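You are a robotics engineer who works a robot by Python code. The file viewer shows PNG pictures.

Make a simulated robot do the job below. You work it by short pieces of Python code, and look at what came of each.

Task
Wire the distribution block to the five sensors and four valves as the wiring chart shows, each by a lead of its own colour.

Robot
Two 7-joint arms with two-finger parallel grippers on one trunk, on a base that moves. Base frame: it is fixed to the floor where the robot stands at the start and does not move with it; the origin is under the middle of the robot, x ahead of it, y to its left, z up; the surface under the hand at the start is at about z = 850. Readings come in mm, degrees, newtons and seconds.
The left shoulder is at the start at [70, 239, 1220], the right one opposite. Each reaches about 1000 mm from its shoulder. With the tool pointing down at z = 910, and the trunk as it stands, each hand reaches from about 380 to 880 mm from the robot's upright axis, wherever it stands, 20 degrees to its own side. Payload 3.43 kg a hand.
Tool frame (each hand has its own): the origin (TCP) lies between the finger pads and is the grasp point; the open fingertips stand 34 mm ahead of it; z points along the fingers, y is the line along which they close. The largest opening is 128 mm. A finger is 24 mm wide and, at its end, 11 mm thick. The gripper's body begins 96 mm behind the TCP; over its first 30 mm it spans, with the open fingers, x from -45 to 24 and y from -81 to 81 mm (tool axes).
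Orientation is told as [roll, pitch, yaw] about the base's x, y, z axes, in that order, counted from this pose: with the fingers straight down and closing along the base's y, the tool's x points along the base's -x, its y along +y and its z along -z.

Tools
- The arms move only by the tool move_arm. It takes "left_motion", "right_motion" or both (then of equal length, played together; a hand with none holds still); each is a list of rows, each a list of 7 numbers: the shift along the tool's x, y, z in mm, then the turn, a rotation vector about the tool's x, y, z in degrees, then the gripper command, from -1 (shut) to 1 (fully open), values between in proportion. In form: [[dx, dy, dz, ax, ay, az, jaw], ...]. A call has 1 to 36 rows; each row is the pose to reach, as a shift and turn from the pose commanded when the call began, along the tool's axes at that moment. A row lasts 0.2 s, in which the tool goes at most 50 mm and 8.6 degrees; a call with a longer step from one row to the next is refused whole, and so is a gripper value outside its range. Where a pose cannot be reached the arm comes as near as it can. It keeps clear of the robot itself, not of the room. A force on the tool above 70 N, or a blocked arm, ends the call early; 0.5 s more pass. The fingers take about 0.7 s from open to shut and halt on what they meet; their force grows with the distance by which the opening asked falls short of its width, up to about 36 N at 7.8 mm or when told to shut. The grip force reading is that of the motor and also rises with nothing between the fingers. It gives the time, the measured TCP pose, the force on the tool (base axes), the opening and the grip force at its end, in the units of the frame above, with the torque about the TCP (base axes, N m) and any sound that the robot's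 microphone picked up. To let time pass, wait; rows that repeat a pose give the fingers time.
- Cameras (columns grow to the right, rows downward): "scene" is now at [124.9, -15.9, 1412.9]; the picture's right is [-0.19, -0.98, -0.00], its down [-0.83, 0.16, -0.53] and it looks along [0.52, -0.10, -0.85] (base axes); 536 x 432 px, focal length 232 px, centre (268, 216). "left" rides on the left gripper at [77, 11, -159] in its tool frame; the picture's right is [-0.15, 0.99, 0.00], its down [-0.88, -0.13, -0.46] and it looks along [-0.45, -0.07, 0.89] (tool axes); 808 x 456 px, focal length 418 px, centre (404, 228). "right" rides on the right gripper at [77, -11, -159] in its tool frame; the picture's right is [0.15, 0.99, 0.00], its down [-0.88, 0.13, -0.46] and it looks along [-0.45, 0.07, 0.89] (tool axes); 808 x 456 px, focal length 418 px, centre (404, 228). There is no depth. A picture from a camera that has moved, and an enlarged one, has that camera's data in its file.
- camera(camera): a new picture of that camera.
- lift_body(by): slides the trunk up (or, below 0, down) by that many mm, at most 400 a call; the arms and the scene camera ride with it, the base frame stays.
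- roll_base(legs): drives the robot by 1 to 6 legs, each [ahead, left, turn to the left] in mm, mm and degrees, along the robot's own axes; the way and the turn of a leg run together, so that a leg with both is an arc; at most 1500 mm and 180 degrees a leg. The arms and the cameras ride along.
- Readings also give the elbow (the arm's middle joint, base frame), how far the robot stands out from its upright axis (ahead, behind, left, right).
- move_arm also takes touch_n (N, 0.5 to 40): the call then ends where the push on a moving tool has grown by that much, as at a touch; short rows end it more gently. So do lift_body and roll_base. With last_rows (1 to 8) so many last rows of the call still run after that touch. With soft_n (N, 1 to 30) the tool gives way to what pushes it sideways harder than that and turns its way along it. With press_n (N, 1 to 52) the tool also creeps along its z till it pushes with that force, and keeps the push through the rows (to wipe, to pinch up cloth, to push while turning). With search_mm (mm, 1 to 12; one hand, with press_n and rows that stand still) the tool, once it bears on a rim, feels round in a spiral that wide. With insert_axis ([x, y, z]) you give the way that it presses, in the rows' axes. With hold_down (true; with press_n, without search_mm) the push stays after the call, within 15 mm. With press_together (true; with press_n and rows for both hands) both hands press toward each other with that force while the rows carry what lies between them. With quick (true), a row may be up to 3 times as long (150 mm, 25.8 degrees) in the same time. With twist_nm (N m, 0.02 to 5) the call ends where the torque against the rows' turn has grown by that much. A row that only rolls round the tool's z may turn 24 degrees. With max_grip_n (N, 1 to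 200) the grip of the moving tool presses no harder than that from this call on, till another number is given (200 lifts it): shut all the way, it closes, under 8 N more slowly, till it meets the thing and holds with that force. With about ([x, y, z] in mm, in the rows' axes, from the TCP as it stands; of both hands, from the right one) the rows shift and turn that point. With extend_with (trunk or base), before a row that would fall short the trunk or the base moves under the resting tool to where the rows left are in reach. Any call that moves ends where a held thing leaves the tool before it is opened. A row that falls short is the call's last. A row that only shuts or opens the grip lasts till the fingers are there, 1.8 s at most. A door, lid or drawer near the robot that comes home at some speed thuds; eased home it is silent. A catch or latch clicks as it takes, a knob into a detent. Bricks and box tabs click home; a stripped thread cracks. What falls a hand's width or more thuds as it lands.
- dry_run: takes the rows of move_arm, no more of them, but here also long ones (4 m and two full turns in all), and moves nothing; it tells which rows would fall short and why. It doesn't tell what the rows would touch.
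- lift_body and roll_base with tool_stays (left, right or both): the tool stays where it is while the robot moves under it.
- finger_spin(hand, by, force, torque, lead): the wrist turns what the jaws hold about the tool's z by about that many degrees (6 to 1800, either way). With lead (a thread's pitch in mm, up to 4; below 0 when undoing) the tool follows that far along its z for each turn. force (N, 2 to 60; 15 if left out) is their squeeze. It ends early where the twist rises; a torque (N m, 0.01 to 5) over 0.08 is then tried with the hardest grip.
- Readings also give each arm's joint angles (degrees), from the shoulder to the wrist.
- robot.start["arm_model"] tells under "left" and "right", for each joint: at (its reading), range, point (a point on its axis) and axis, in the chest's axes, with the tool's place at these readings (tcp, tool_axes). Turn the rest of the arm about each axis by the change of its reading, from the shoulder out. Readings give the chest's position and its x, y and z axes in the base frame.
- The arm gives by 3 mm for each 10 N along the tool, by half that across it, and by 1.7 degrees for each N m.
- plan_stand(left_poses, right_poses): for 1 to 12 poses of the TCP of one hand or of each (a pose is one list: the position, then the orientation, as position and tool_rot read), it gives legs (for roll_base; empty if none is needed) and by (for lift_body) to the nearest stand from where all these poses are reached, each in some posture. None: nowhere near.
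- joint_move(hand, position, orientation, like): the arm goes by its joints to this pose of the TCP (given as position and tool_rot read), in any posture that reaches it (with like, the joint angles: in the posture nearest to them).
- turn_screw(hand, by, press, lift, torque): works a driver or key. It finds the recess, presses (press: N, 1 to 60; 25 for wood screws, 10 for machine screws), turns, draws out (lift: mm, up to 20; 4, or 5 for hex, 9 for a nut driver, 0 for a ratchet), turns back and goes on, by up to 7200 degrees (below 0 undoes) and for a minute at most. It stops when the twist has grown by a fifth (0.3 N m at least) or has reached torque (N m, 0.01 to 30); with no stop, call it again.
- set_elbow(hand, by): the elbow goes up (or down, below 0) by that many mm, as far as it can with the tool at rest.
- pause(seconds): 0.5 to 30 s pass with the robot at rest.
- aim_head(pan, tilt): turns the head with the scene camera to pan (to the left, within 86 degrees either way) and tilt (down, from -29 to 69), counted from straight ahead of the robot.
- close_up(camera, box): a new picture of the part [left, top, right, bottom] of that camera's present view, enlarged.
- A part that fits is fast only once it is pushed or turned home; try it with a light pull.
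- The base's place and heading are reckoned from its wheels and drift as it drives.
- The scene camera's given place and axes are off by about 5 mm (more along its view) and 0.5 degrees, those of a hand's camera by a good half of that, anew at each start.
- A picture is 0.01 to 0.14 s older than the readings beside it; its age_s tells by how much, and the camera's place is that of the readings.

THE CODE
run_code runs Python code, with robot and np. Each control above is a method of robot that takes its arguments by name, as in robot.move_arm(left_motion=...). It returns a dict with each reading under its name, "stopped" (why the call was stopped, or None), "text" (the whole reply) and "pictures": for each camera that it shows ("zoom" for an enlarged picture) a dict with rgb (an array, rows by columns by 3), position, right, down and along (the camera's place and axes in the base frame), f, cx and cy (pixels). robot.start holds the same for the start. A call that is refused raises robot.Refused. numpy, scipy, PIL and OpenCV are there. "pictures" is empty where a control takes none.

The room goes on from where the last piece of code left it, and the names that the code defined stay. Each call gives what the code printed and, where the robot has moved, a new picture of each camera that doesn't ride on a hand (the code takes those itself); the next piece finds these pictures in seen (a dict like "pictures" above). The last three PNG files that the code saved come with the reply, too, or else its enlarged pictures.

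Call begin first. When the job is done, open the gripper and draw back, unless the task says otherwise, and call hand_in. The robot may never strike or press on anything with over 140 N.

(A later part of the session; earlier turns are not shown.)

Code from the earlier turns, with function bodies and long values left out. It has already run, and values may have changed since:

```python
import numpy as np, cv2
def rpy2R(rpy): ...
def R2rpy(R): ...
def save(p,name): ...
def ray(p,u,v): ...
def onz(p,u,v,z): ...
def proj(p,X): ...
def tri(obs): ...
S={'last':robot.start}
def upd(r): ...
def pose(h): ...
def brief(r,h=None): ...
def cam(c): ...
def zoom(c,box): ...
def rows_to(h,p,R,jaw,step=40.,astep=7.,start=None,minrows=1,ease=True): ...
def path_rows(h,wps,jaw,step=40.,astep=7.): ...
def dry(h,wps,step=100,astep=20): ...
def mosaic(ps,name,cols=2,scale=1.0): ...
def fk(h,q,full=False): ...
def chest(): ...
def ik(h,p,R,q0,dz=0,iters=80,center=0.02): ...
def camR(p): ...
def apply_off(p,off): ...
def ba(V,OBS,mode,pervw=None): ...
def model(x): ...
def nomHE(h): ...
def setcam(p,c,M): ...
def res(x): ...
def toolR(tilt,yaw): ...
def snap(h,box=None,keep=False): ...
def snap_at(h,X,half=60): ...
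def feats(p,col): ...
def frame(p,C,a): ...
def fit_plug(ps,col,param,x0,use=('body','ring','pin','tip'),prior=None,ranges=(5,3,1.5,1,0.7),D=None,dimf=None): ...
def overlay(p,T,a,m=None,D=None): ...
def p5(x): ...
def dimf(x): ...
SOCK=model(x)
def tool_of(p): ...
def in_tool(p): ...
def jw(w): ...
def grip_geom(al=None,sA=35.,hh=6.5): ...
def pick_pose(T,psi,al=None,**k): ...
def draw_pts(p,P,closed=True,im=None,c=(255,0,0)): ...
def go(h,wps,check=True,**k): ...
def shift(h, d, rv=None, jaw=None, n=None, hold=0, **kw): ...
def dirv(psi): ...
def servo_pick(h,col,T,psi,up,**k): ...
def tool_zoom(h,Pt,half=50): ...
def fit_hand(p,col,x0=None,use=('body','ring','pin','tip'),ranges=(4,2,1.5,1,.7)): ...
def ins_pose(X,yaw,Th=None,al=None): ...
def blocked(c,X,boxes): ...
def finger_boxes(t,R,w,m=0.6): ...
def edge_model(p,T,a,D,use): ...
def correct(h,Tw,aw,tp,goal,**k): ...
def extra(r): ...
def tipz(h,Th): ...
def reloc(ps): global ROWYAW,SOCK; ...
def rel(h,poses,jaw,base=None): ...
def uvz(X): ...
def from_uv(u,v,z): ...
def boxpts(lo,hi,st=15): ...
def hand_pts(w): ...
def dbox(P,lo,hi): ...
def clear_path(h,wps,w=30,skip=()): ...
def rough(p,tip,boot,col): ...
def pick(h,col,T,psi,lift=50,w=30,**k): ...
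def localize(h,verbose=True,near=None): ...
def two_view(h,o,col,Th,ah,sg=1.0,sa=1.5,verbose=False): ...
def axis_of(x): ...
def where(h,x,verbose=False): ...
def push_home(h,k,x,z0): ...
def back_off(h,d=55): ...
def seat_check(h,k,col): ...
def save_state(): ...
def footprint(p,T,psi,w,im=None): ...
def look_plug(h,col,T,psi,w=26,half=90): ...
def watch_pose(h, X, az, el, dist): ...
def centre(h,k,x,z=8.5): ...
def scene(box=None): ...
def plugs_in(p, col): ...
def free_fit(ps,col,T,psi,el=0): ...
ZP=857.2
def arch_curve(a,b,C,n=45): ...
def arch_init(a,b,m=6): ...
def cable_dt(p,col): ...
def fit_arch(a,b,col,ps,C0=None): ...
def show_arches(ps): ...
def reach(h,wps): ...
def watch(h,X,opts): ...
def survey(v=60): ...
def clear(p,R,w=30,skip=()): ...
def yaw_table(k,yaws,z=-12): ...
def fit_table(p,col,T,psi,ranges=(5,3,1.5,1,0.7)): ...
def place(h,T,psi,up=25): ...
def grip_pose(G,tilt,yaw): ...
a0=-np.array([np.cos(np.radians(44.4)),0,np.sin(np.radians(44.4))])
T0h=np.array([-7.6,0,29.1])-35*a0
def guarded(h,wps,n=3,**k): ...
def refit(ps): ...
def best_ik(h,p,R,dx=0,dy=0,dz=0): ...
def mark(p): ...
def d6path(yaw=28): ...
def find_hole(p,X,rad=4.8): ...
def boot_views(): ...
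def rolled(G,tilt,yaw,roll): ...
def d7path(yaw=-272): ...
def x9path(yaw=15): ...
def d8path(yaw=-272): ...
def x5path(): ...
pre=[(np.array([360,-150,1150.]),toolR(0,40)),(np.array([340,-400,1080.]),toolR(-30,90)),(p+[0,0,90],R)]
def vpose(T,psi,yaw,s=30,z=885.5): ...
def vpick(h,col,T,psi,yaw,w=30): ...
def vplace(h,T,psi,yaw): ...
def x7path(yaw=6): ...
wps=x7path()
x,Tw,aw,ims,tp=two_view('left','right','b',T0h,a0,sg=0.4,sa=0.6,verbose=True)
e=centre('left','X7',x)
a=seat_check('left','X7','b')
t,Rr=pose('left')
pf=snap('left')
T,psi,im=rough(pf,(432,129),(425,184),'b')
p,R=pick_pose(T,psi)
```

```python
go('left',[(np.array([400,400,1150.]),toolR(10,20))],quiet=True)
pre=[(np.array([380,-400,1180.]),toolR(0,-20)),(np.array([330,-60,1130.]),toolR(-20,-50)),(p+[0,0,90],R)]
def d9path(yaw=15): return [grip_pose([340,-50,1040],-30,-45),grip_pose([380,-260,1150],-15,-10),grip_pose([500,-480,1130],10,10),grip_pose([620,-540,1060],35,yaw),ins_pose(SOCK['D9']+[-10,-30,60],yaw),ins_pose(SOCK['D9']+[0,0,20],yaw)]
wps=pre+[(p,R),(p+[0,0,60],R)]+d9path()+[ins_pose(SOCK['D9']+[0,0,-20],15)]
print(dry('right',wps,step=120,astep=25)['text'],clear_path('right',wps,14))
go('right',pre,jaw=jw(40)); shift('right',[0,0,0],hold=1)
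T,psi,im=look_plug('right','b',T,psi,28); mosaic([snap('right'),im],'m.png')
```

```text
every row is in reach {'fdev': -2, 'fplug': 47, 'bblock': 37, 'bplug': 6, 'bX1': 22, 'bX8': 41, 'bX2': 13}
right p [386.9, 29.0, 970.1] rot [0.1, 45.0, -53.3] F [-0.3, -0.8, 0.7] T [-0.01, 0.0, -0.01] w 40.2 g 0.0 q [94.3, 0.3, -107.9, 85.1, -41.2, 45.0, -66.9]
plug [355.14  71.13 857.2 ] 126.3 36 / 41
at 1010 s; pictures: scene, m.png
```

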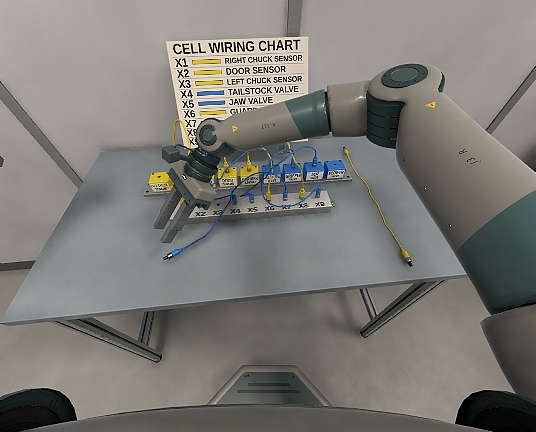

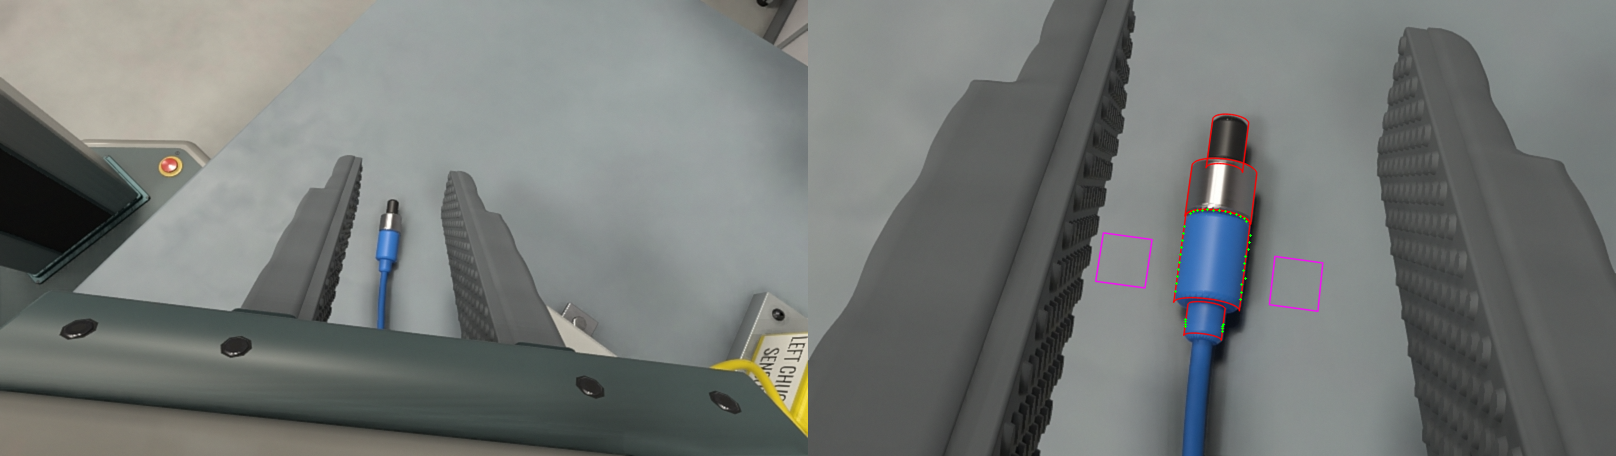

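```python
print(T,psi,pose('right'))
p=snap('right')
from PIL import Image
Image.fromarray(p['rgb']).save('r.png')
s=robot.camera(camera='scene')['pictures']['scene']
Image.fromarray(s['rgb']).resize((1072,864)).save('s.png')
```

```text
[355.14  71.13 857.2 ] 126.27735381241618 (array([386.7,  29.2, 970.2]), array([[-0.42,  0.8 , -0.42],
       [ 0.57,  0.6 ,  0.57],
       [ 0.7 ,  0.  , -0.71]]))
at 1010 s; pictures: r.png, s.png
```

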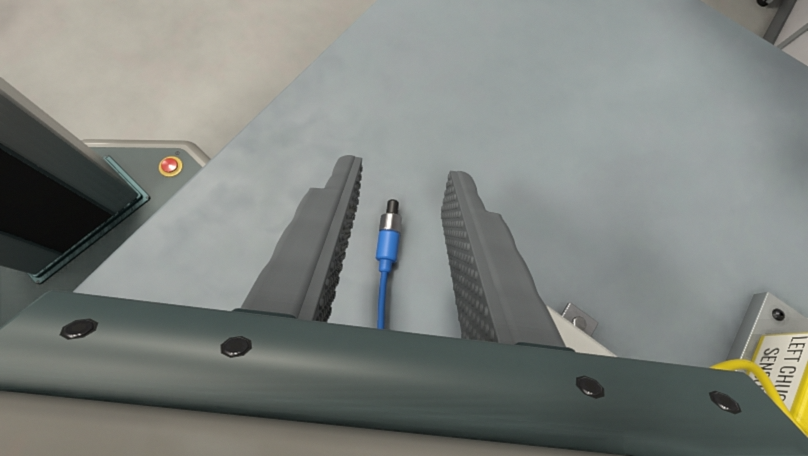

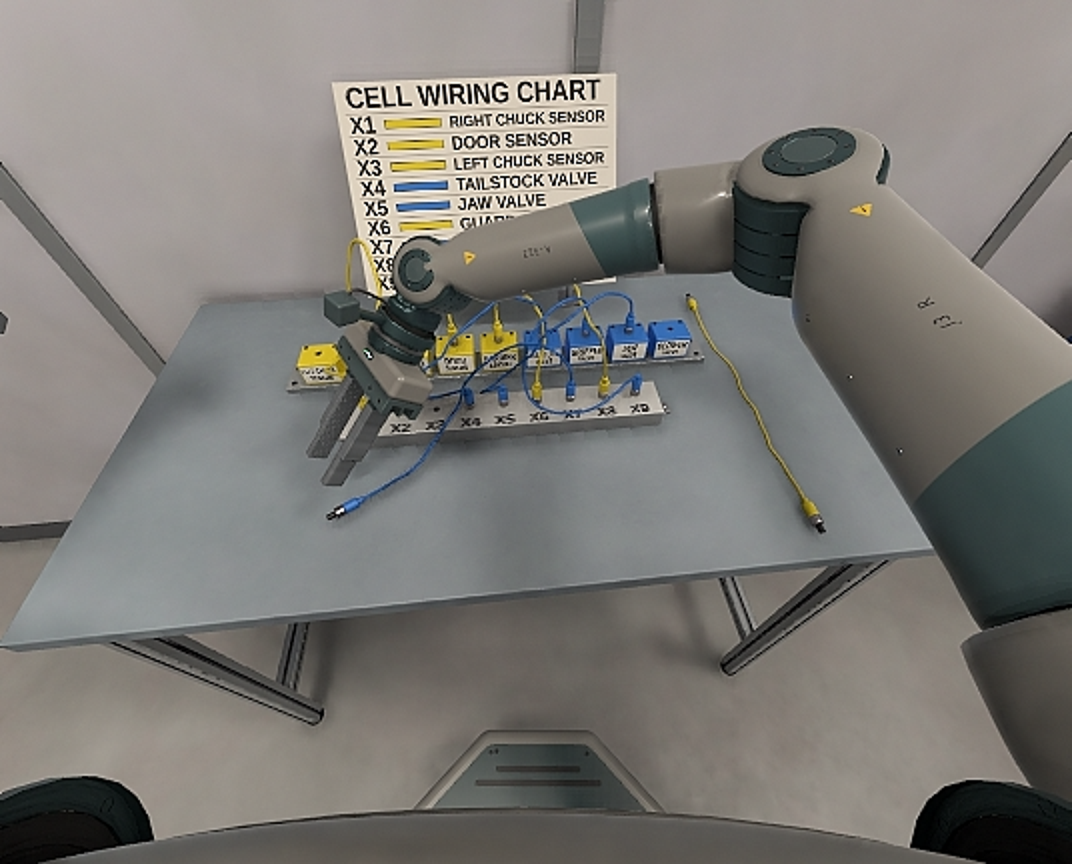

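```python
im=pick('right','b',T,psi,w=28,lift=60)
save(im,'a.png')
Image.fromarray(snap('right')['rgb']).save('r.png')
```

```text
plug [355.63  70.92 857.2 ] 125.8 37 / 41 move [  0.78  -1.52 -28.28] [ 0.12 -0.09 -0.9 ]
plug [357.06  69.74 857.2 ] 125.8 39 / 41 move [-0.03  0.62 -4.53] [-0.29 -0.24 -0.  ]
touch True corner z 850.7 [-0.4, 0.6, 0.0]
grip 13.3 36.4 [-0.3, -0.6, -0.2]
lifted 13.3 [-0.6, 0.0, 0.6]
at 1019 s; pictures: scene, a.png, r.png
```

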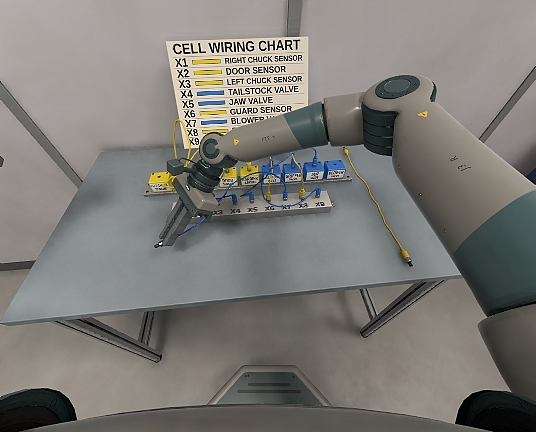

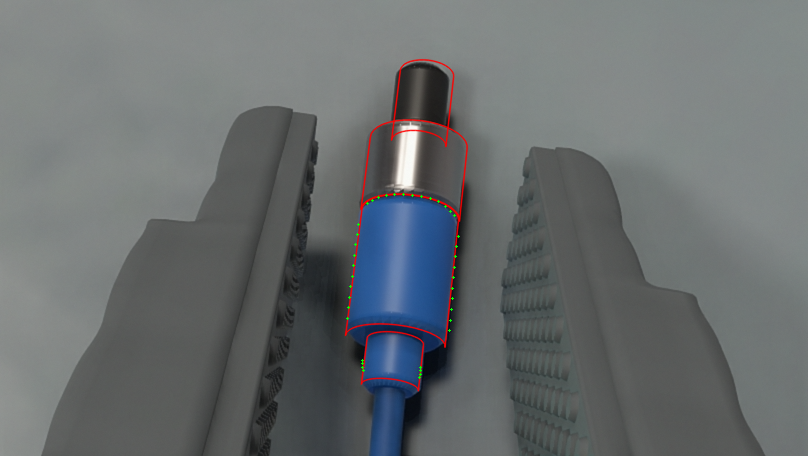

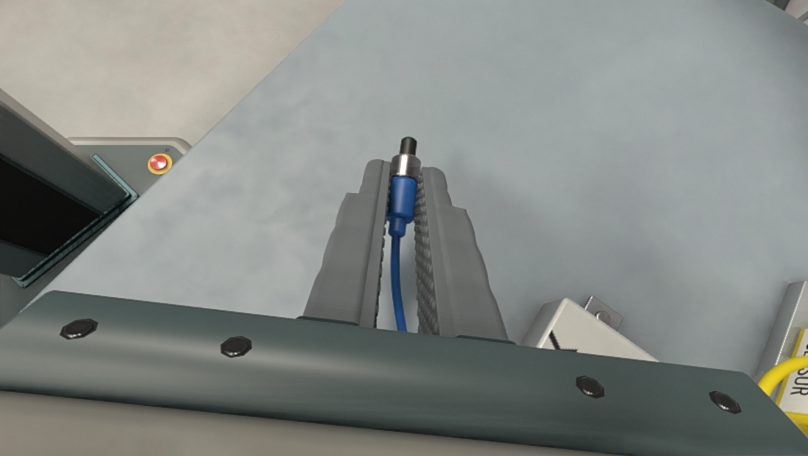

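```python
W=d9path()
r=go('right',W[:2],quiet=True); print(r['right_force'],r['right_width'],r.get('heard'))
s=robot.camera(camera='scene')['pictures']['scene']
Image.fromarray(s['rgb']).resize((1072,864)).save('s.png')
save(scene([130,90,400,290])['rgb'],'z.png')
```

```text
[-0.1, -0.2, 0.1] 13.3 None
at 1022 s; pictures: scene, s.png, z.png
```

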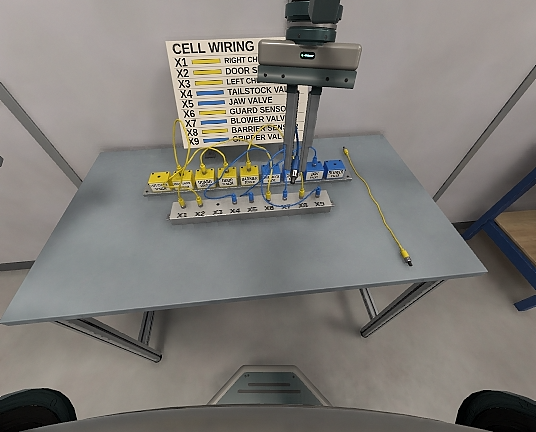

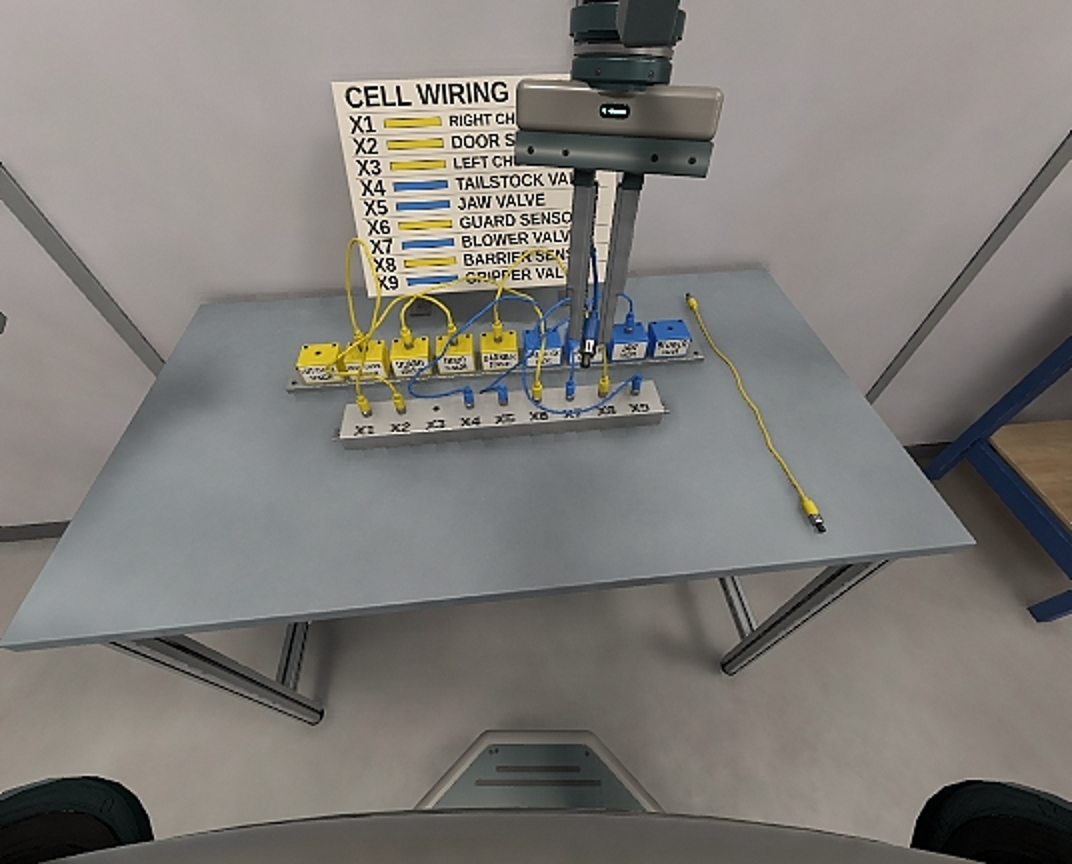

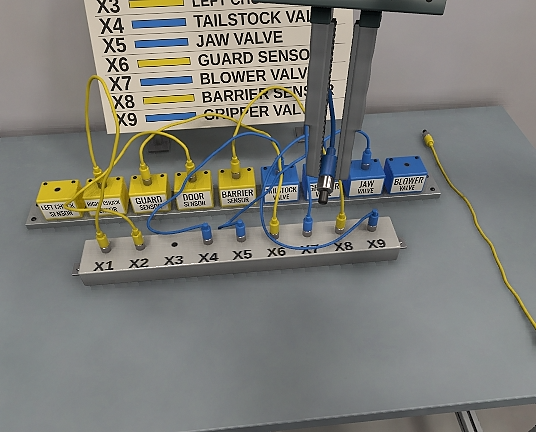

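```python
r=go('right',W[2:4],quiet=True); print(r['right_force'],r['right_width'],r.get('heard'))
save(scene([200,70,440,270])['rgb'],'z.png')
Image.fromarray(snap('right')['rgb']).save('r.png')
```

```text
[0.4, -0.4, 0.0] 13.1 None
at 1025 s; pictures: scene, z.png, r.png
```

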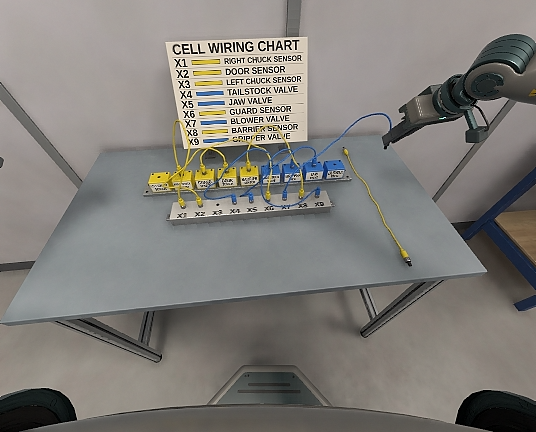

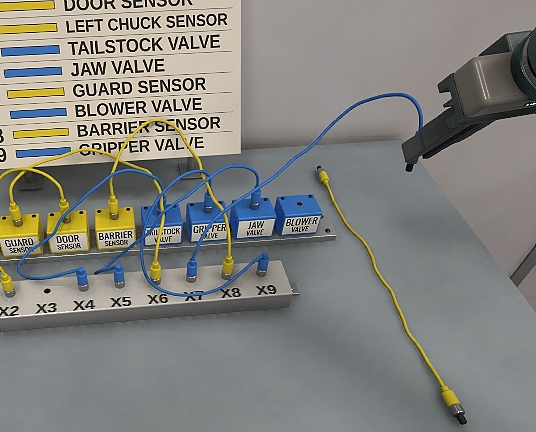

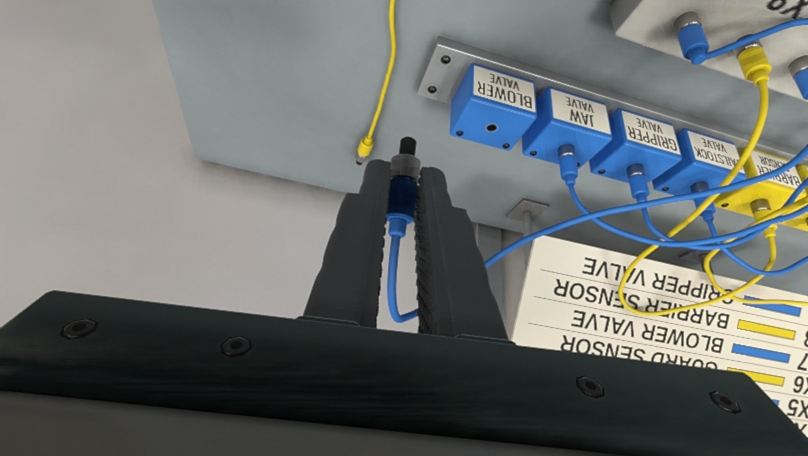

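```python
r=guarded('right',W[4:]); r=shift('right',[0,0,0],hold=1); print(r['right_force'],r['right_width'],r.get('heard'))
save(scene([250,90,410,220])['rgb'],'z.png')
Image.fromarray(snap('right')['rgb']).save('r.png')
```

```text
[-0.3, 0.5, 0.4] 13.1 None
at 1033 s; pictures: scene, z.png, r.png
```

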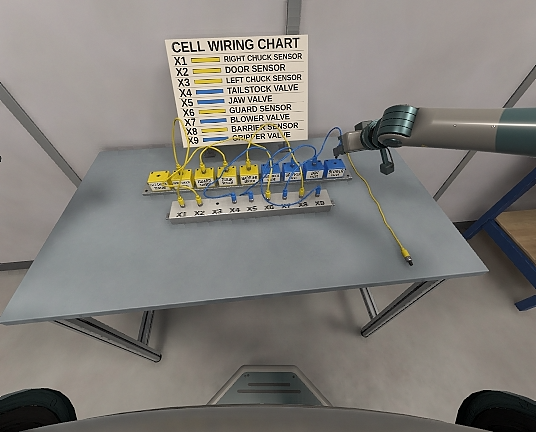

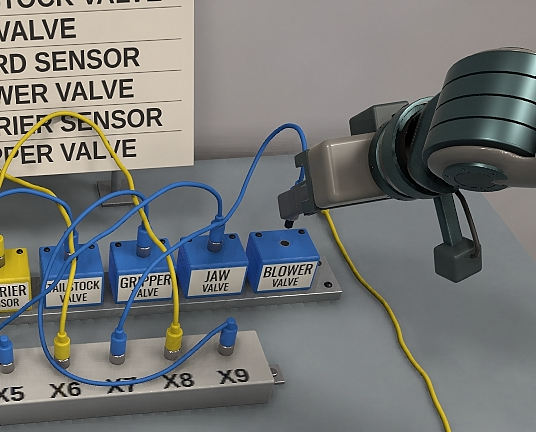

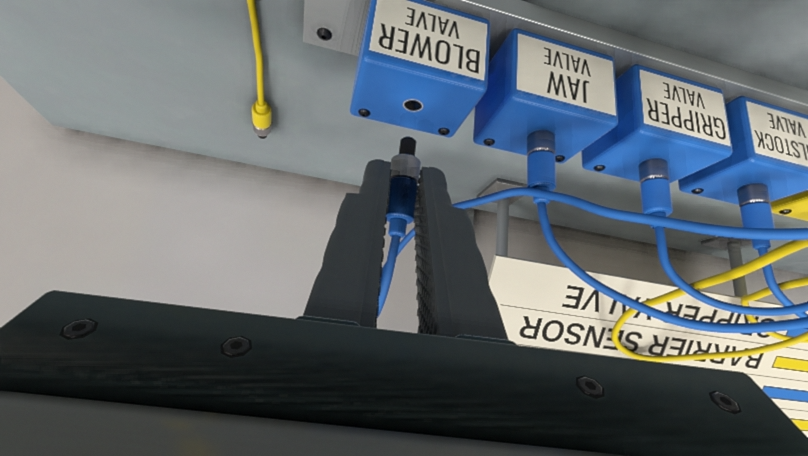

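```python
shift('right',[0,0,-5],hold=1)
x,Tw,aw,ims,tp=two_view('right','scene','b',T0h,a0,sg=0.4,sa=0.6,verbose=True)
print(SOCK['D9'],T0h,a0)
mosaic(ims,'m.png')
```

```text
loc right ['D9'] [ 0.03  0.39  0.08 -0.03  0.    0.  ] rms 0.01
loc scene ['D9', 'D9'] [ 3.16  3.82  6.17 -0.19 -0.48 -0.03] rms 0.01
in hand [17.08  0.2  55.12 44.4   0.2 ] G [-7.93  0.08 30.64] 45 / 45 0.05 world [ 699.68 -439.9   921.31] [ 0.7 -0.1]
[ 697.67 -439.19  907.44] [17.41  0.   53.59] [-0.71 -0.   -0.7 ]
at 1034 s; pictures: scene, m.png
```

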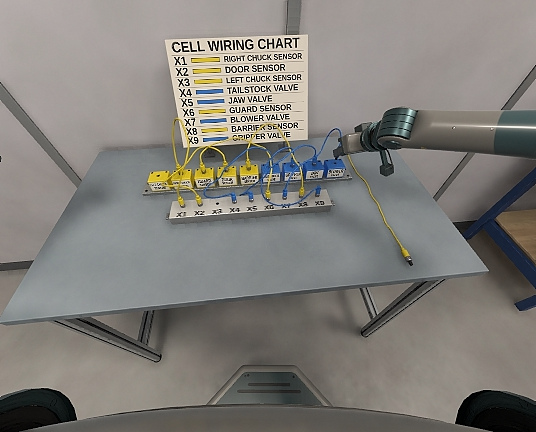

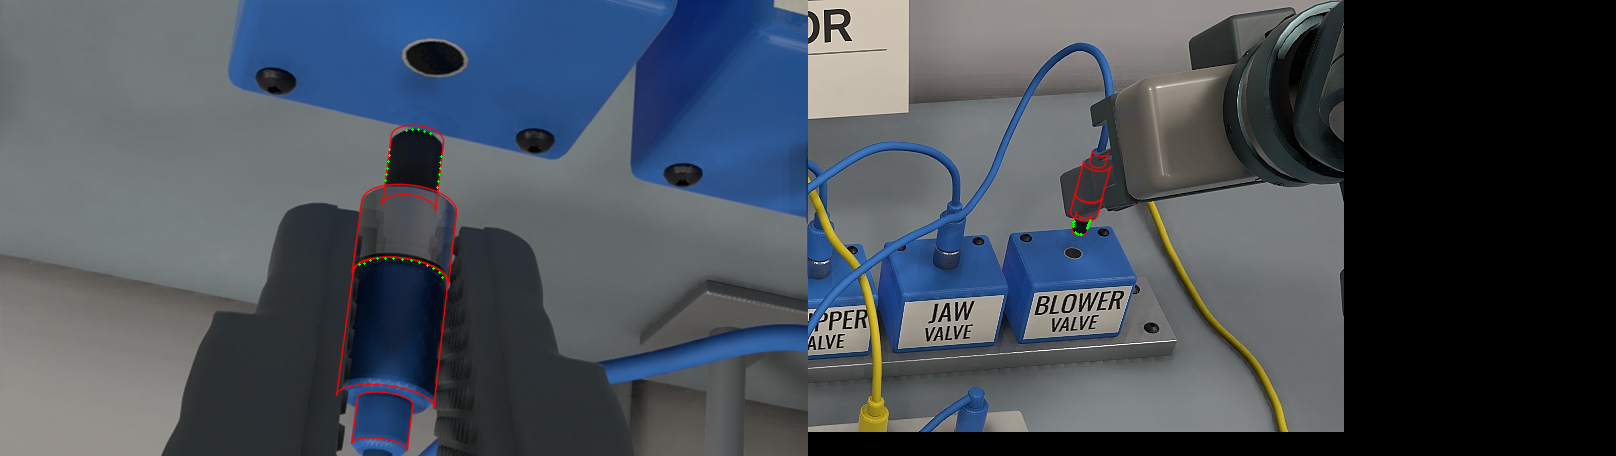

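```python
e=centre('right','D9',x)
push_home('right','D9',x,e[2])
t,Rr=pose('right'); guarded('right',[(t-Rr[:,2]*50,Rr)]); shift('right',[0,0,0],hold=1)
save(seat_check('right','D9','b'),'a.png')
save(scene([250,90,410,220])['rgb'],'z.png')
```

```text
off [ 0.48 -0.01  8.44] [ 0.1 -0. ] holes 1
fed [-1.17 -0.8  -2.44] [-0.3, -0.4, 0.0] touch None
  push [ 0.29 -0.62 -3.51] [-0.76, 0.2, 1.54] 
  push [-0.95 -0.97 -4.21] [-0.42, -0.6, 2.97] 
  push [ 1.14  0.12 -6.68] [-2.05, -0.46, 3.57] 
  push [-0.91  0.29 -6.92] [-0.9, -0.49, 5.33] 
  push [ 1.51  1.2  -7.87] [-0.84, -0.61, 7.42] 
  push [ 0.88 -0.79 -8.85] [-1.0, -1.0, 9.82] 
  push [ 0.29 -1.05 -9.5 ] [-2.98, -1.75, 11.42] 
  push [  1.07  -1.01 -12.56] [-3.72, -2.25, 9.0] snap
  push [ -0.1   -0.18 -11.31] [-4.31, -2.59, 11.04] 
  push [  0.25  -0.33 -13.53] [-4.25, -2.64, 14.54] 
pull [-0.09, 1.55, -5.04] depth [  0.62  -0.39 -13.49]
at 1052 s; pictures: scene, a.png, z.png
```

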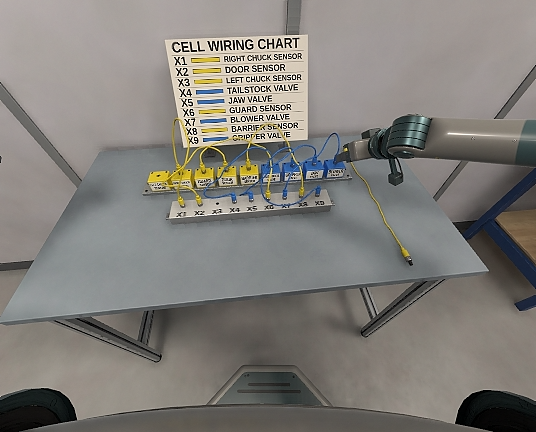

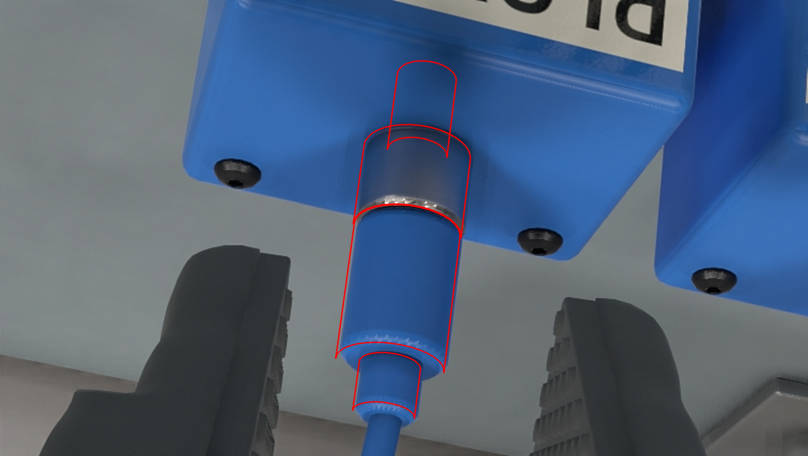

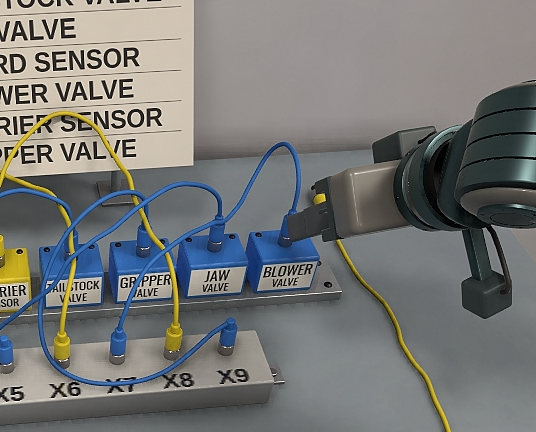

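```python
t,Rr=pose('right'); guarded('right',[(t+[-50,-40,70],Rr)])
s=scene([0,0,536,432]) if False else robot.camera(camera='scene')['pictures']['scene']
Image.fromarray(s['rgb']).resize((1072,864)).save('s.png')
z=scene([0,60,460,431])
print({k:np.round(v) for k,v in SOCK.items()})
save(z['rgb'],'z.png')
```

```text
{'X1': array([520.,  48., 882.]), 'D1': array([631., 149., 907.]), 'X2': array([526.,  -4., 882.]), 'D2': array([640.,  76., 907.]), 'X3': array([532., -55., 882.]), 'D3': array([648.,   2., 907.]), 'X4': array([ 537., -107.,  882.]), 'D4': array([656., -72., 907.]), 'X5': array([ 543., -159.,  882.]), 'D5': array([ 664., -145.,  907.]), 'X6': array([ 549., -210.,  882.]), 'D6': array([ 673., -219.,  907.]), 'X7': array([ 555., -262.,  882.]), 'D7': array([ 681., -292.,  907.]), 'X8': array([ 561., -314.,  882.]), 'D8': array([ 689., -366.,  907.]), 'X9': array([ 567., -365.,  882.]), 'D9': array([ 698., -439.,  907.])}
at 1057 s; pictures: scene, s.png, z.png
```

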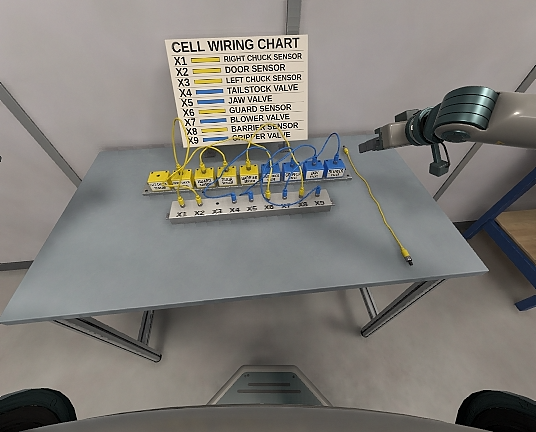

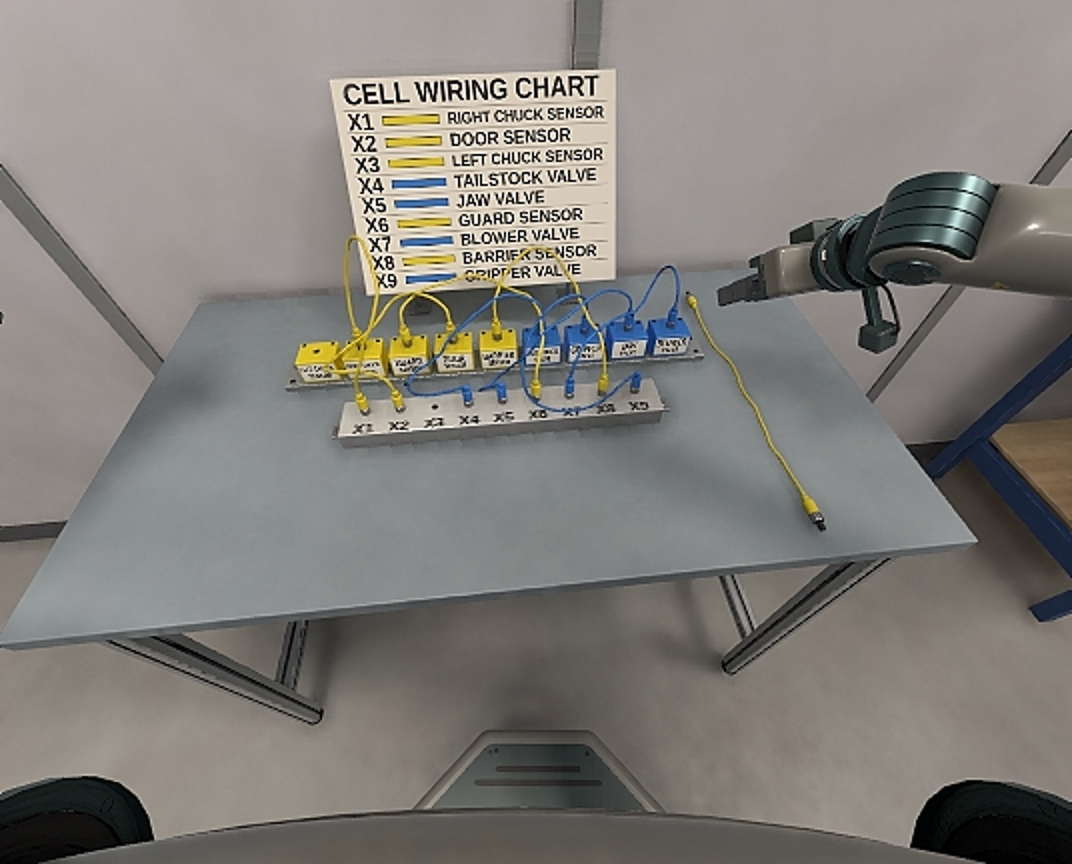

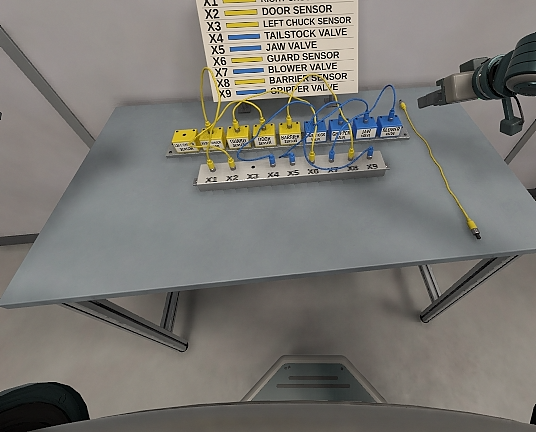

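```python
for nm,px in dict(farL=(115,104),nearL=(0,305),edge=(500,250),tip=(478,238),boot=(470,221)).items(): print(nm,onz(z,*px,850 if nm not in('tip','boot') else ZP))
Tn=onz(z,478,238,ZP); psn=187
p,R=pick_pose(Tn,psn)
def ypath(Gl=(430,200,1300)):
    return [grip_pose([470,-580,1050],-40,7),grip_pose([560,-560,1280],-5,7),grip_pose([480,-480,1320],10,7),grip_pose([400,-300,1320],20,15),grip_pose([400,0,1320],30,35),grip_pose(Gl,35,45),grip_pose([430,130,1200],40,40),grip_pose([470,0,1050],45,20),ins_pose(SOCK['X3']+[-15,0,50],6),ins_pose(SOCK['X3']+[0,0,18],6)]
print(dry('right',[(p+[0,0,120],R),(p,R)]+ypath(),step=120,astep=25)['text'])
for w in [(p,R)]+ypath(): print(np.round(w[0]),best_ik('right',*w))
```

```text
farL [862.01 487.67 850.  ]
nearL [194.33 395.7  850.  ]
edge [ 315.03 -625.67  850.  ]
tip [ 340.25 -583.79  857.2 ]
boot [ 384.37 -581.96  857.2 ]
right hand would fall short: row 19, 20 (row 19: the arm would meet the robot's body; short by 62.0 mm and 4.0 degrees; another posture of the arm reaches the last pose; with extend_with the robot looks for a place from which the rows are in reach)
[ 390. -578.  883.] (np.float64(9.43825368054938), array([  86.05,   46.24, -109.47,   86.7 ,  -66.94,  105.56, -147.17]))
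[ 483. -578. 1077.] (-1, None)
[ 555. -561. 1310.] (np.float64(1.7122086048582759), array([ 127.  ,   35.79, -106.55,   63.  ,  -64.01,  113.29, -159.25]))
[ 468. -482. 1348.] (np.float64(10.991313847508138), array([ 134.34,   43.4 ,  -97.26,   92.99,  -63.06,  104.01, -134.96]))
[ 384. -304. 1345.] (np.float64(21.968357600882385), array([ 134.92,   31.89,  -86.24,  110.39,  -62.61,   93.03, -112.65]))
[ 383.  -12. 1342.] (np.float64(22.551561269701615), array([ 131.04,   -0.45,  -81.76,   91.43,  -75.17,   80.77, -116.88]))
[ 414.  184. 1320.] (-1, None)
[ 411.  114. 1218.] (np.float64(9.591680799329705), array([ 120.79,  -13.41,  -89.86,   89.53,  -97.75,   66.85, -108.37]))
[ 446.   -9. 1066.] (np.float64(16.62089708184481), array([ 109.46,   -6.38, -103.21,  111.14, -122.88,   77.46,  -72.92]))
[491. -58. 983.] (np.float64(17.23180098065231), array([ 101.56,   -5.77, -110.71,  107.27, -128.66,   82.33,  -63.2 ]))
[506. -58. 951.] (np.float64(17.563251286099177), array([  97.14,   -5.44, -111.91,  104.21, -132.71,   81.49,  -64.83]))
at 1057 s; pictures: scene
```

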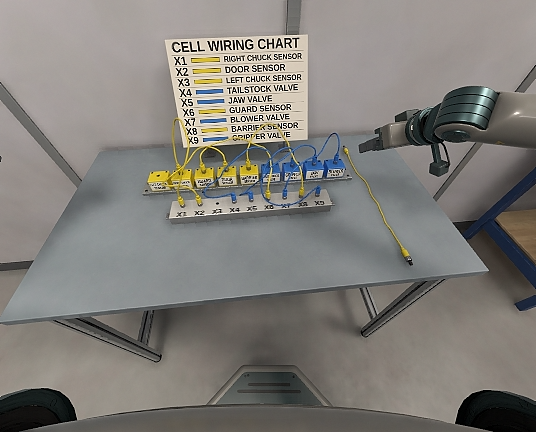

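```python
def ydrag(): return [grip_pose([395,-583,950],-35,7),grip_pose([430,-583,1090],-15,7),grip_pose([420,-580,1210],-10,0),grip_pose([370,-450,1210],-10,-40),grip_pose([385,-200,1140],-20,-80),grip_pose([400,40,1000],-40,-90),(pick_pose([405,160,ZP],90)[0]+[0,0,30],pick_pose([405,160,ZP],90)[1]),pick_pose([405,160,ZP],90)]
print(dry('right',[(p+[0,0,120],R),(p,R)]+ydrag(),step=120,astep=25)['text'])
for w in ydrag(): print(np.round(w[0]),best_ik('right',*w))
print('left')
for Tq,ps in [((400,-380),270),((400,-380),250),((400,-380),290),((325,300),90),((325,300),110),((325,300),125),((325,300),140)]:
    print(Tq,ps,best_ik('left',*pick_pose([*Tq,ZP],ps)))
for yw in (6,-10,20): print('X3',yw,best_ik('left',*ins_pose(SOCK['X3']+[0,0,-12],yw)), dry('left',[ins_pose(SOCK['X3']+[0,0,100],yw),ins_pose(SOCK['X3']+[0,0,-12],yw)])['text'])
for yw in (-90,-70,-55,-40): print('D1',yw,best_ik('left',*ins_pose(SOCK['D1']+[0,0,-12],yw)),clear(*ins_pose(SOCK['D1']+[0,0,-12],yw),28,()))
print(robot.start['arm_model']['left'])
```

```text
every row is in reach
[ 406. -582.  978.] (np.float64(9.158122662092481), array([  98.17,   51.08, -108.75,   94.85,  -65.36,  105.84, -143.77]))
[ 430. -583. 1120.] (np.float64(9.558425991879588), array([ 115.23,   55.9 , -104.62,  101.29,  -65.62,  105.44, -141.12]))
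[ 418. -580. 1240.] (np.float64(4.062511125812321), array([ 129.16,   54.46, -105.34,   97.57,  -58.08,  110.94, -134.48]))
[ 368. -449. 1240.] (np.float64(16.12182158537442), array([126.62,  49.57, -96.26, 111.18, -49.93,  98.88, -74.63]))
[ 386. -203. 1170.] (np.float64(31.2650951587581), array([110.27,  27.02, -86.  , 112.73, -63.74,  75.27, -12.84]))
[ 400.   27. 1027.] (np.float64(29.087404393330615), array([ 90.61,   6.09, -91.15, 103.57, -96.2 ,  49.1 ,  10.21]))
[405. 109. 913.] (np.float64(20.009422665537038), array([  72.48,   -2.99,  -89.58,   89.69, -110.09,   46.13,    3.7 ]))
[405. 109. 883.] (np.float64(19.91567740774489), array([  69.03,   -3.08,  -89.79,   87.93, -112.04,   45.43,    1.54]))
left
(400, -380) 270 (np.float64(31.79161279267892), array([  71.51,   23.91,  -93.24,  112.21, -108.81,   41.76,   -1.29]))
(400, -380) 250 (np.float64(43.0056225832706), array([ 68.1 ,  20.01, -84.72,  97.73, -81.93,  54.29, -42.86]))
(400, -380) 290 (np.float64(21.10220250682609), array([  58.52,   22.  ,  -82.75,  122.9 , -138.33,   60.86,   29.61]))
(325, 300) 90 (-1, None)
(325, 300) 110 (-1, None)
(325, 300) 125 (-1, None)
(325, 300) 140 (-1, None)
X3 6 (np.float64(14.183749970250147), array([  87.19,   35.01, -109.75,  129.82, -149.35,   88.64,  -70.59])) every row is in reach
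X3 -10 (np.float64(11.004782932630008), array([  75.62,   45.39,  -95.57,  131.38, -153.  ,   77.41,  -95.75])) every row is in reach
X3 20 (np.float64(18.469522209082868), array([  95.51,   24.74, -119.04,  125.53, -138.92,   92.73,  -50.74])) every row is in reach
D1 -90 (np.float64(30.29329011287129), array([ 79.56,  45.94, -85.01,  46.98, -48.47,  84.71,  85.71])) {'fchart': np.float64(95.3035819687859), 'fwall': np.float64(200.7187655429355), 'fdev': np.float64(5.965350299872739), 'fblock': np.float64(99.2890016939037), 'fplug': np.float64(59.29329106268109), 'bchart': np.float64(142.41197483254047), 'bwall': np.float64(146.99174767389752), 'bdev': np.float64(115.94892528044417), 'bblock': np.float64(206.3297024955857), 'table': np.float64(119.32678601360999), 'bplug': np.float64(160.21773681085617), 'fX1': np.float64(68.91572475700102), 'bX1': np.float64(146.1579637445398), 'fX6': np.float64(141.47299233388947), 'bX6': np.float64(227.76544351330145), 'fX8': np.float64(288.0838080261125), 'bX8': np.float64(368.15136618228644), 'fX2': np.float64(45.52310333395047), 'bX2': np.float64(151.06853535288937)}
D1 -70 (np.float64(52.278803871038136), array([ 76.58,  57.4 , -83.03,  70.36, -53.37,  62.72, 109.66])) {'fchart': np.float64(101.70366399199973), 'fwall': np.float64(217.52885288175918), 'fdev': np.float64(5.965350299872739), 'fblock': np.float64(95.87011171274096), 'fplug': np.float64(57.04651710113478), 'bchart': np.float64(173.58630755423349), 'bwall': np.float64(180.8118195241686), 'bdev': np.float64(114.04272373638828), 'bblock': np.float64(183.6482392759132), 'table': np.float64(119.32678601360999), 'bplug': np.float64(158.22952306443236), 'fX1': np.float64(67.36572010880539), 'bX1': np.float64(146.75359210652658), 'fX6': np.float64(138.35405596572338), 'bX6':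 np.float64(225.84864065134872), 'fX8': np.float64(284.31046340986643), 'bX8': np.float64(362.12588141107733), 'fX2': np.float64(36.95432336422991), 'bX2': np.float64(128.64847988860816)}
D1 -55 (np.float64(41.55593412547347), array([ 78.42,  63.12, -87.93,  84.01, -61.5 ,  46.7 , 130.44])) {'fchart': np.float64(107.74390592196082), 'fwall': np.float64(219.93426906791728), 'fdev': np.float64(5.965350299872739), 'fblock': np.float64(91.77629936578931), 'fplug': np.float64(50.74321530893002), 'bchart': np.float64(190.44906066946731), 'bwall': np.float64(203.53552519192777), 'bdev': np.float64(111.56209556778535), 'bblock': np.float64(161.97916441483275), 'table': np.float64(119.32678601360999), 'bplug': np.float64(151.97160563470882), 'fX1': np.float64(60.8033904229576), 'bX1': np.float64(139.50495742685237), 'fX6': np.float64(130.71669584966273), 'bX6': np.float64(213.31223449526877), 'fX8': np.float64(276.9881931557849), 'bX8': np.float64(340.745613904989), 'fX2': np.float64(33.494294561221494), 'bX2': np.float64(109.4974072098016)}
D1 -40 (np.float64(9.938829796654517), array([ 80.13,  66.27, -91.5 ,  95.36, -82.32,  36.17, 162.06])) {'fchart': np.float64(110.38592636726364), 'fwall': np.float64(222.40384048084414), 'fdev': np.float64(5.965350299872739), 'fblock': np.float64(89.22884754032152), 'fplug': np.float64(45.548858061727124), 'bchart': np.float64(195.8509174331831), 'bwall': np.float64(229.0849662945725), 'bdev': np.float64(111.01551067311833), 'bblock': np.float64(139.90909126167654), 'table': np.float64(119.32678601360999), 'bplug': np.float64(128.22591334643243), 'fX1': np.float64(53.63399412738913), 'bX1': np.float64(116.03453400562421), 'fX6': np.float64(124.28177924423854), 'bX6': np.float64(194.03330886559397), 'fX8': np.float64(270.9993935495562), 'bX8':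 np.float64(316.68743200562614), 'fX2': np.float64(31.95537517602778), 'bX2': np.float64(88.48008390529353)}
{'at': [108.74, 17.13, -82.91, 100.69, -70.01, 98.58, -93.74], 'range': [[-66.0, 170.0], [-23.0, 147.0], [-147.0, 147.0], [2.0, 144.0], [-164.0, 164.0], [-115.0, 115.0], [-172.0, 172.0]], 'point': [[65.8, 165.2, 0.3], [65.8, 241.3, 0.2], [182.0, 279.3, 40.0], [460.8, 336.8, 139.8], [498.2, 234.3, 167.4], [513.0, 8.5, 202.2], [513.3, 8.4, 147.2]], 'axis': [[0.0, -1.0, 0.0016], [-0.3245, 0.0015, 0.9459], [-0.9039, -0.295, -0.3096], [0.3564, -0.1194, -0.9267], [-0.0646, 0.9863, -0.152], [0.9978, 0.0664, 0.0062], [-0.0064, 0.0024, 1.0]], 'slides': [False, False, False, False, False, False, False], 'tcp': [514.5, 8.0, -33.8], 'tool_axes': [[-1.0, -0.0012, -0.0064], [-0.0011, 1.0, -0.0024], [0.0064, -0.0024, -1.0]]}
at 1057 s; pictures: scene
```

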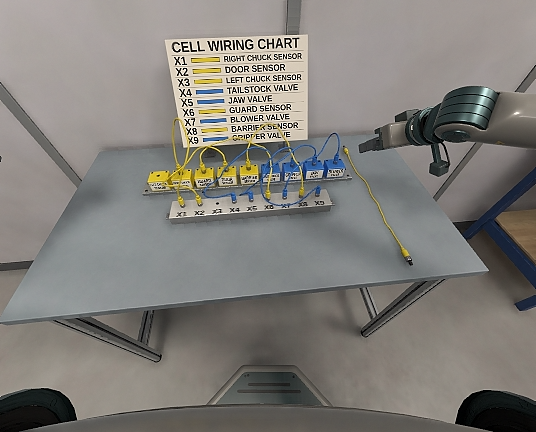

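```python
for Tq in [(325,300),(400,250),(450,330),(350,150),(400,150),(350,50)]:
    out=[]
    for ps in (30,50,70,90,110,130,150,170,190,210):
        m,q=best_ik('left',*pick_pose([*Tq,ZP],ps)); out.append(f'{ps}:'+('-' if q is None else f'{m:.0f}/{q[6]:.0f}'))
    print(Tq,' '.join(out))
```

```text
(325, 300) 30:- 50:- 70:- 90:- 110:- 130:- 150:0/-172 170:5/-165 190:5/-157 210:7/-147
(400, 250) 30:- 50:3/130 70:3/152 90:4/166 110:- 130:- 150:- 170:4/-168 190:3/-159 210:6/-147
(450, 330) 30:3/96 50:10/116 70:12/134 90:9/149 110:9/158 130:9/163 150:6/166 170:3/167 190:- 210:-
(350, 150) 30:- 50:- 70:1/-171 90:1/-171 110:4/-168 130:9/-163 150:9/-157 170:9/-149 190:11/-139 210:16/-127
(400, 150) 30:- 50:- 70:2/169 90:- 110:- 130:1/-171 150:7/-164 170:6/-156 190:8/-145 210:12/-132
(350, 50) 30:- 50:1/-165 70:5/-167 90:7/-165 110:10/-162 130:11/-156 150:11/-148 170:12/-139 190:16/-128 210:22/-115
at 1057 s; pictures: none, as the robot has not moved
```

```python
p,R=pick_pose(Tn,182)
for dx,dy in [(0,0),(0,-60),(0,-120),(0,-180),(0,-250),(60,-60),(60,-120)]:
    print(dx,dy,best_ik('left',p,R,dx,dy),best_ik('left',p+[0,0,110],R,dx,dy)[0])
print(dry('left',[(p+[0,0,200],R),(p,R)])['text'])
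print(onz(s,520,305,0),onz(s,466,238,0))
print(S['last']['text'])
```

```text
0 0 (-1, None) -1
0 -60 (-1, None) -1
0 -120 (-1, None) -1
0 -180 (np.float64(7.086289265228096), array([  76.93,  -15.91,  -96.39,   44.93,  -56.9 ,  100.02, -116.24])) 9.300720679226156
0 -250 (np.float64(18.478822852526406), array([  78.35,   -4.52,  -97.8 ,   60.72,  -55.5 ,   96.52, -113.37])) 17.422837268903535
60 -60 (-1, None) -1
60 -120 (np.float64(2.202091902827366), array([  75.04,  -20.8 ,  -95.12,   48.58,  -58.08,   95.74, -108.59])) 3.95814852681481
left hand would fall short: row 9, 10, 11, 12 (row 9: the arm would meet the other arm; short by 70.0 mm and 4.0 degrees; no clear posture reaches the last pose from here; it does with the base 141.0 mm ahead and -141.0 to the left; with extend_with the robot looks for a place from which the rows are in reach)
[  533.51 -1728.94     0.  ] [ 1019.32 -1668.52     0.  ]
time: 1056.7
left_position: [399.2, 399.7, 1149.2]
left_tool_rot: [0.0, -10.0, 19.9]
left_force: [-0.2, -0.3, 0.2]
left_wrist_torque: [0.02, 0.0, 0.01]
left_width: 127.9
left_gripper_force: 0.0
left_joint angles: [119.4, 83.4, -95.1, 99.6, -88.5, 105.0, -144.7]
left_elbow: [52.9, 445.7, 1249.2]
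right_position: [587.3, -494.5, 1050.1]
right_tool_rot: [-0.3, -45.7, 15.3]
right_force: [-0.4, 0.1, 1.1]
right_wrist_torque: [-0.01, -0.01, -0.01]
right_width: 28.3
right_gripper_force: 0.1
right_joint angles: [103.1, 60.2, -106.0, 120.6, -125.7, 53.5, -120.0]
right_elbow: [221.4, -810.5, 1256.0]
right joints allow a turn about the tool's z of: [350.0, -70.0]
trunk travel left (down, up): [-691.0, 249.0]
robot x, y, heading: [-86.1, -214.7, 0.0]
stands out: [710.0, 299.0, 727.0, 672.0]
chest position: [-83.4, -214.3, 1210.7]
chest axes: [[1.0, 0.004, -0.003], [-0.004, 1.0, -0.0007], [0.003, 0.0007, 1.0]]
head pan, tilt: [-0.1, 50.0]
at 1057 s; pictures: scene
```

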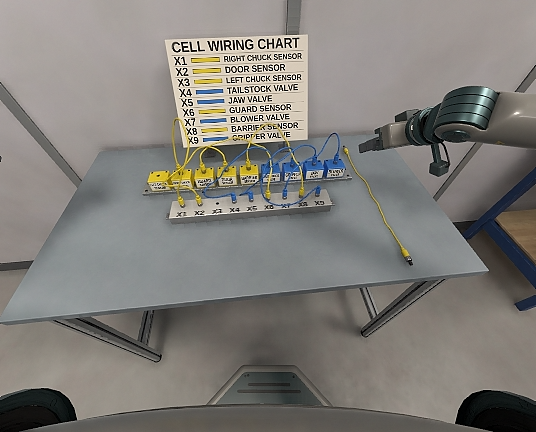

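```python
t,Rr=pose('right')
go('right',[(t+[-80,-100,80],Rr),(np.array([400,-830,1150.]),toolR(10,-20))],jaw=1.0,quiet=True)
r=robot.roll_base(legs=[[0,-230,0]]); S['last']=r; print(r['text'])
```

```text
time: 1062.5
left_position: [398.1, 173.3, 1150.4]
left_tool_rot: [-0.1, -9.9, 20.2]
left_force: [-1.0, 0.2, 0.4]
left_wrist_torque: [0.0, -0.03, 0.01]
left_width: 127.9
left_gripper_force: 0.0
left_joint angles: [119.2, 83.4, -95.2, 99.7, -88.6, 104.7, -144.7]
left_elbow: [53.0, 217.2, 1249.1]
right_position: [400.9, -1057.8, 1148.0]
right_tool_rot: [0.2, -9.7, -20.1]
right_force: [-0.1, -0.5, 0.2]
right_wrist_torque: [-0.02, 0.0, -0.02]
right_width: 128.1
right_gripper_force: 0.0
right_joint angles: [120.4, 84.3, -96.4, 99.8, -88.6, 104.9, -144.5]
right_elbow: [56.4, -1107.0, 1245.8]
trunk travel left (down, up): [-692.0, 248.0]
robot x, y, heading: [-85.2, -444.9, 0.4]
stands out: [529.0, 299.0, 727.0, 727.0]
chest position: [-82.6, -443.9, 1212.2]
chest axes: [[1.0, 0.0071, -0.0024], [-0.0071, 1.0, -0.0004], [0.0024, 0.0004, 1.0]]
head pan, tilt: [-0.1, 50.0]
at 1062 s; pictures: scene
```

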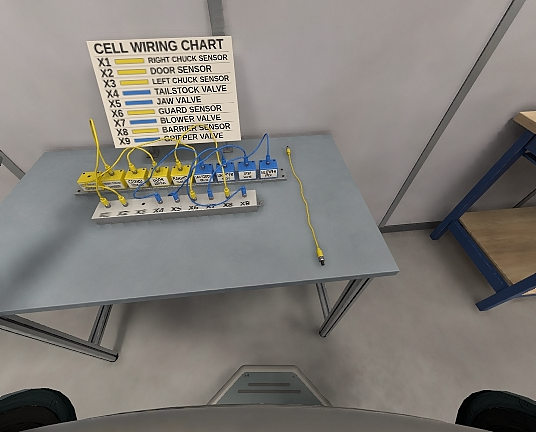

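```python
z=scene([290,215,360,271]); save(z['rgb'],'z.png')
print(pose('left'))
p,R=pick_pose(Tn,182)
print(dry('left',[(np.array([380,-300,1170.]),toolR(-10,10)),(p+[0,0,110],R),(p,R)])['text'])
```

```text
(array([ 398.1,  173.3, 1150.4]), array([[-0.92, -0.35,  0.16],
       [-0.34,  0.94,  0.06],
       [-0.17, -0.  , -0.99]]))
every row is in reach
at 1062 s; pictures: scene, z.png
```

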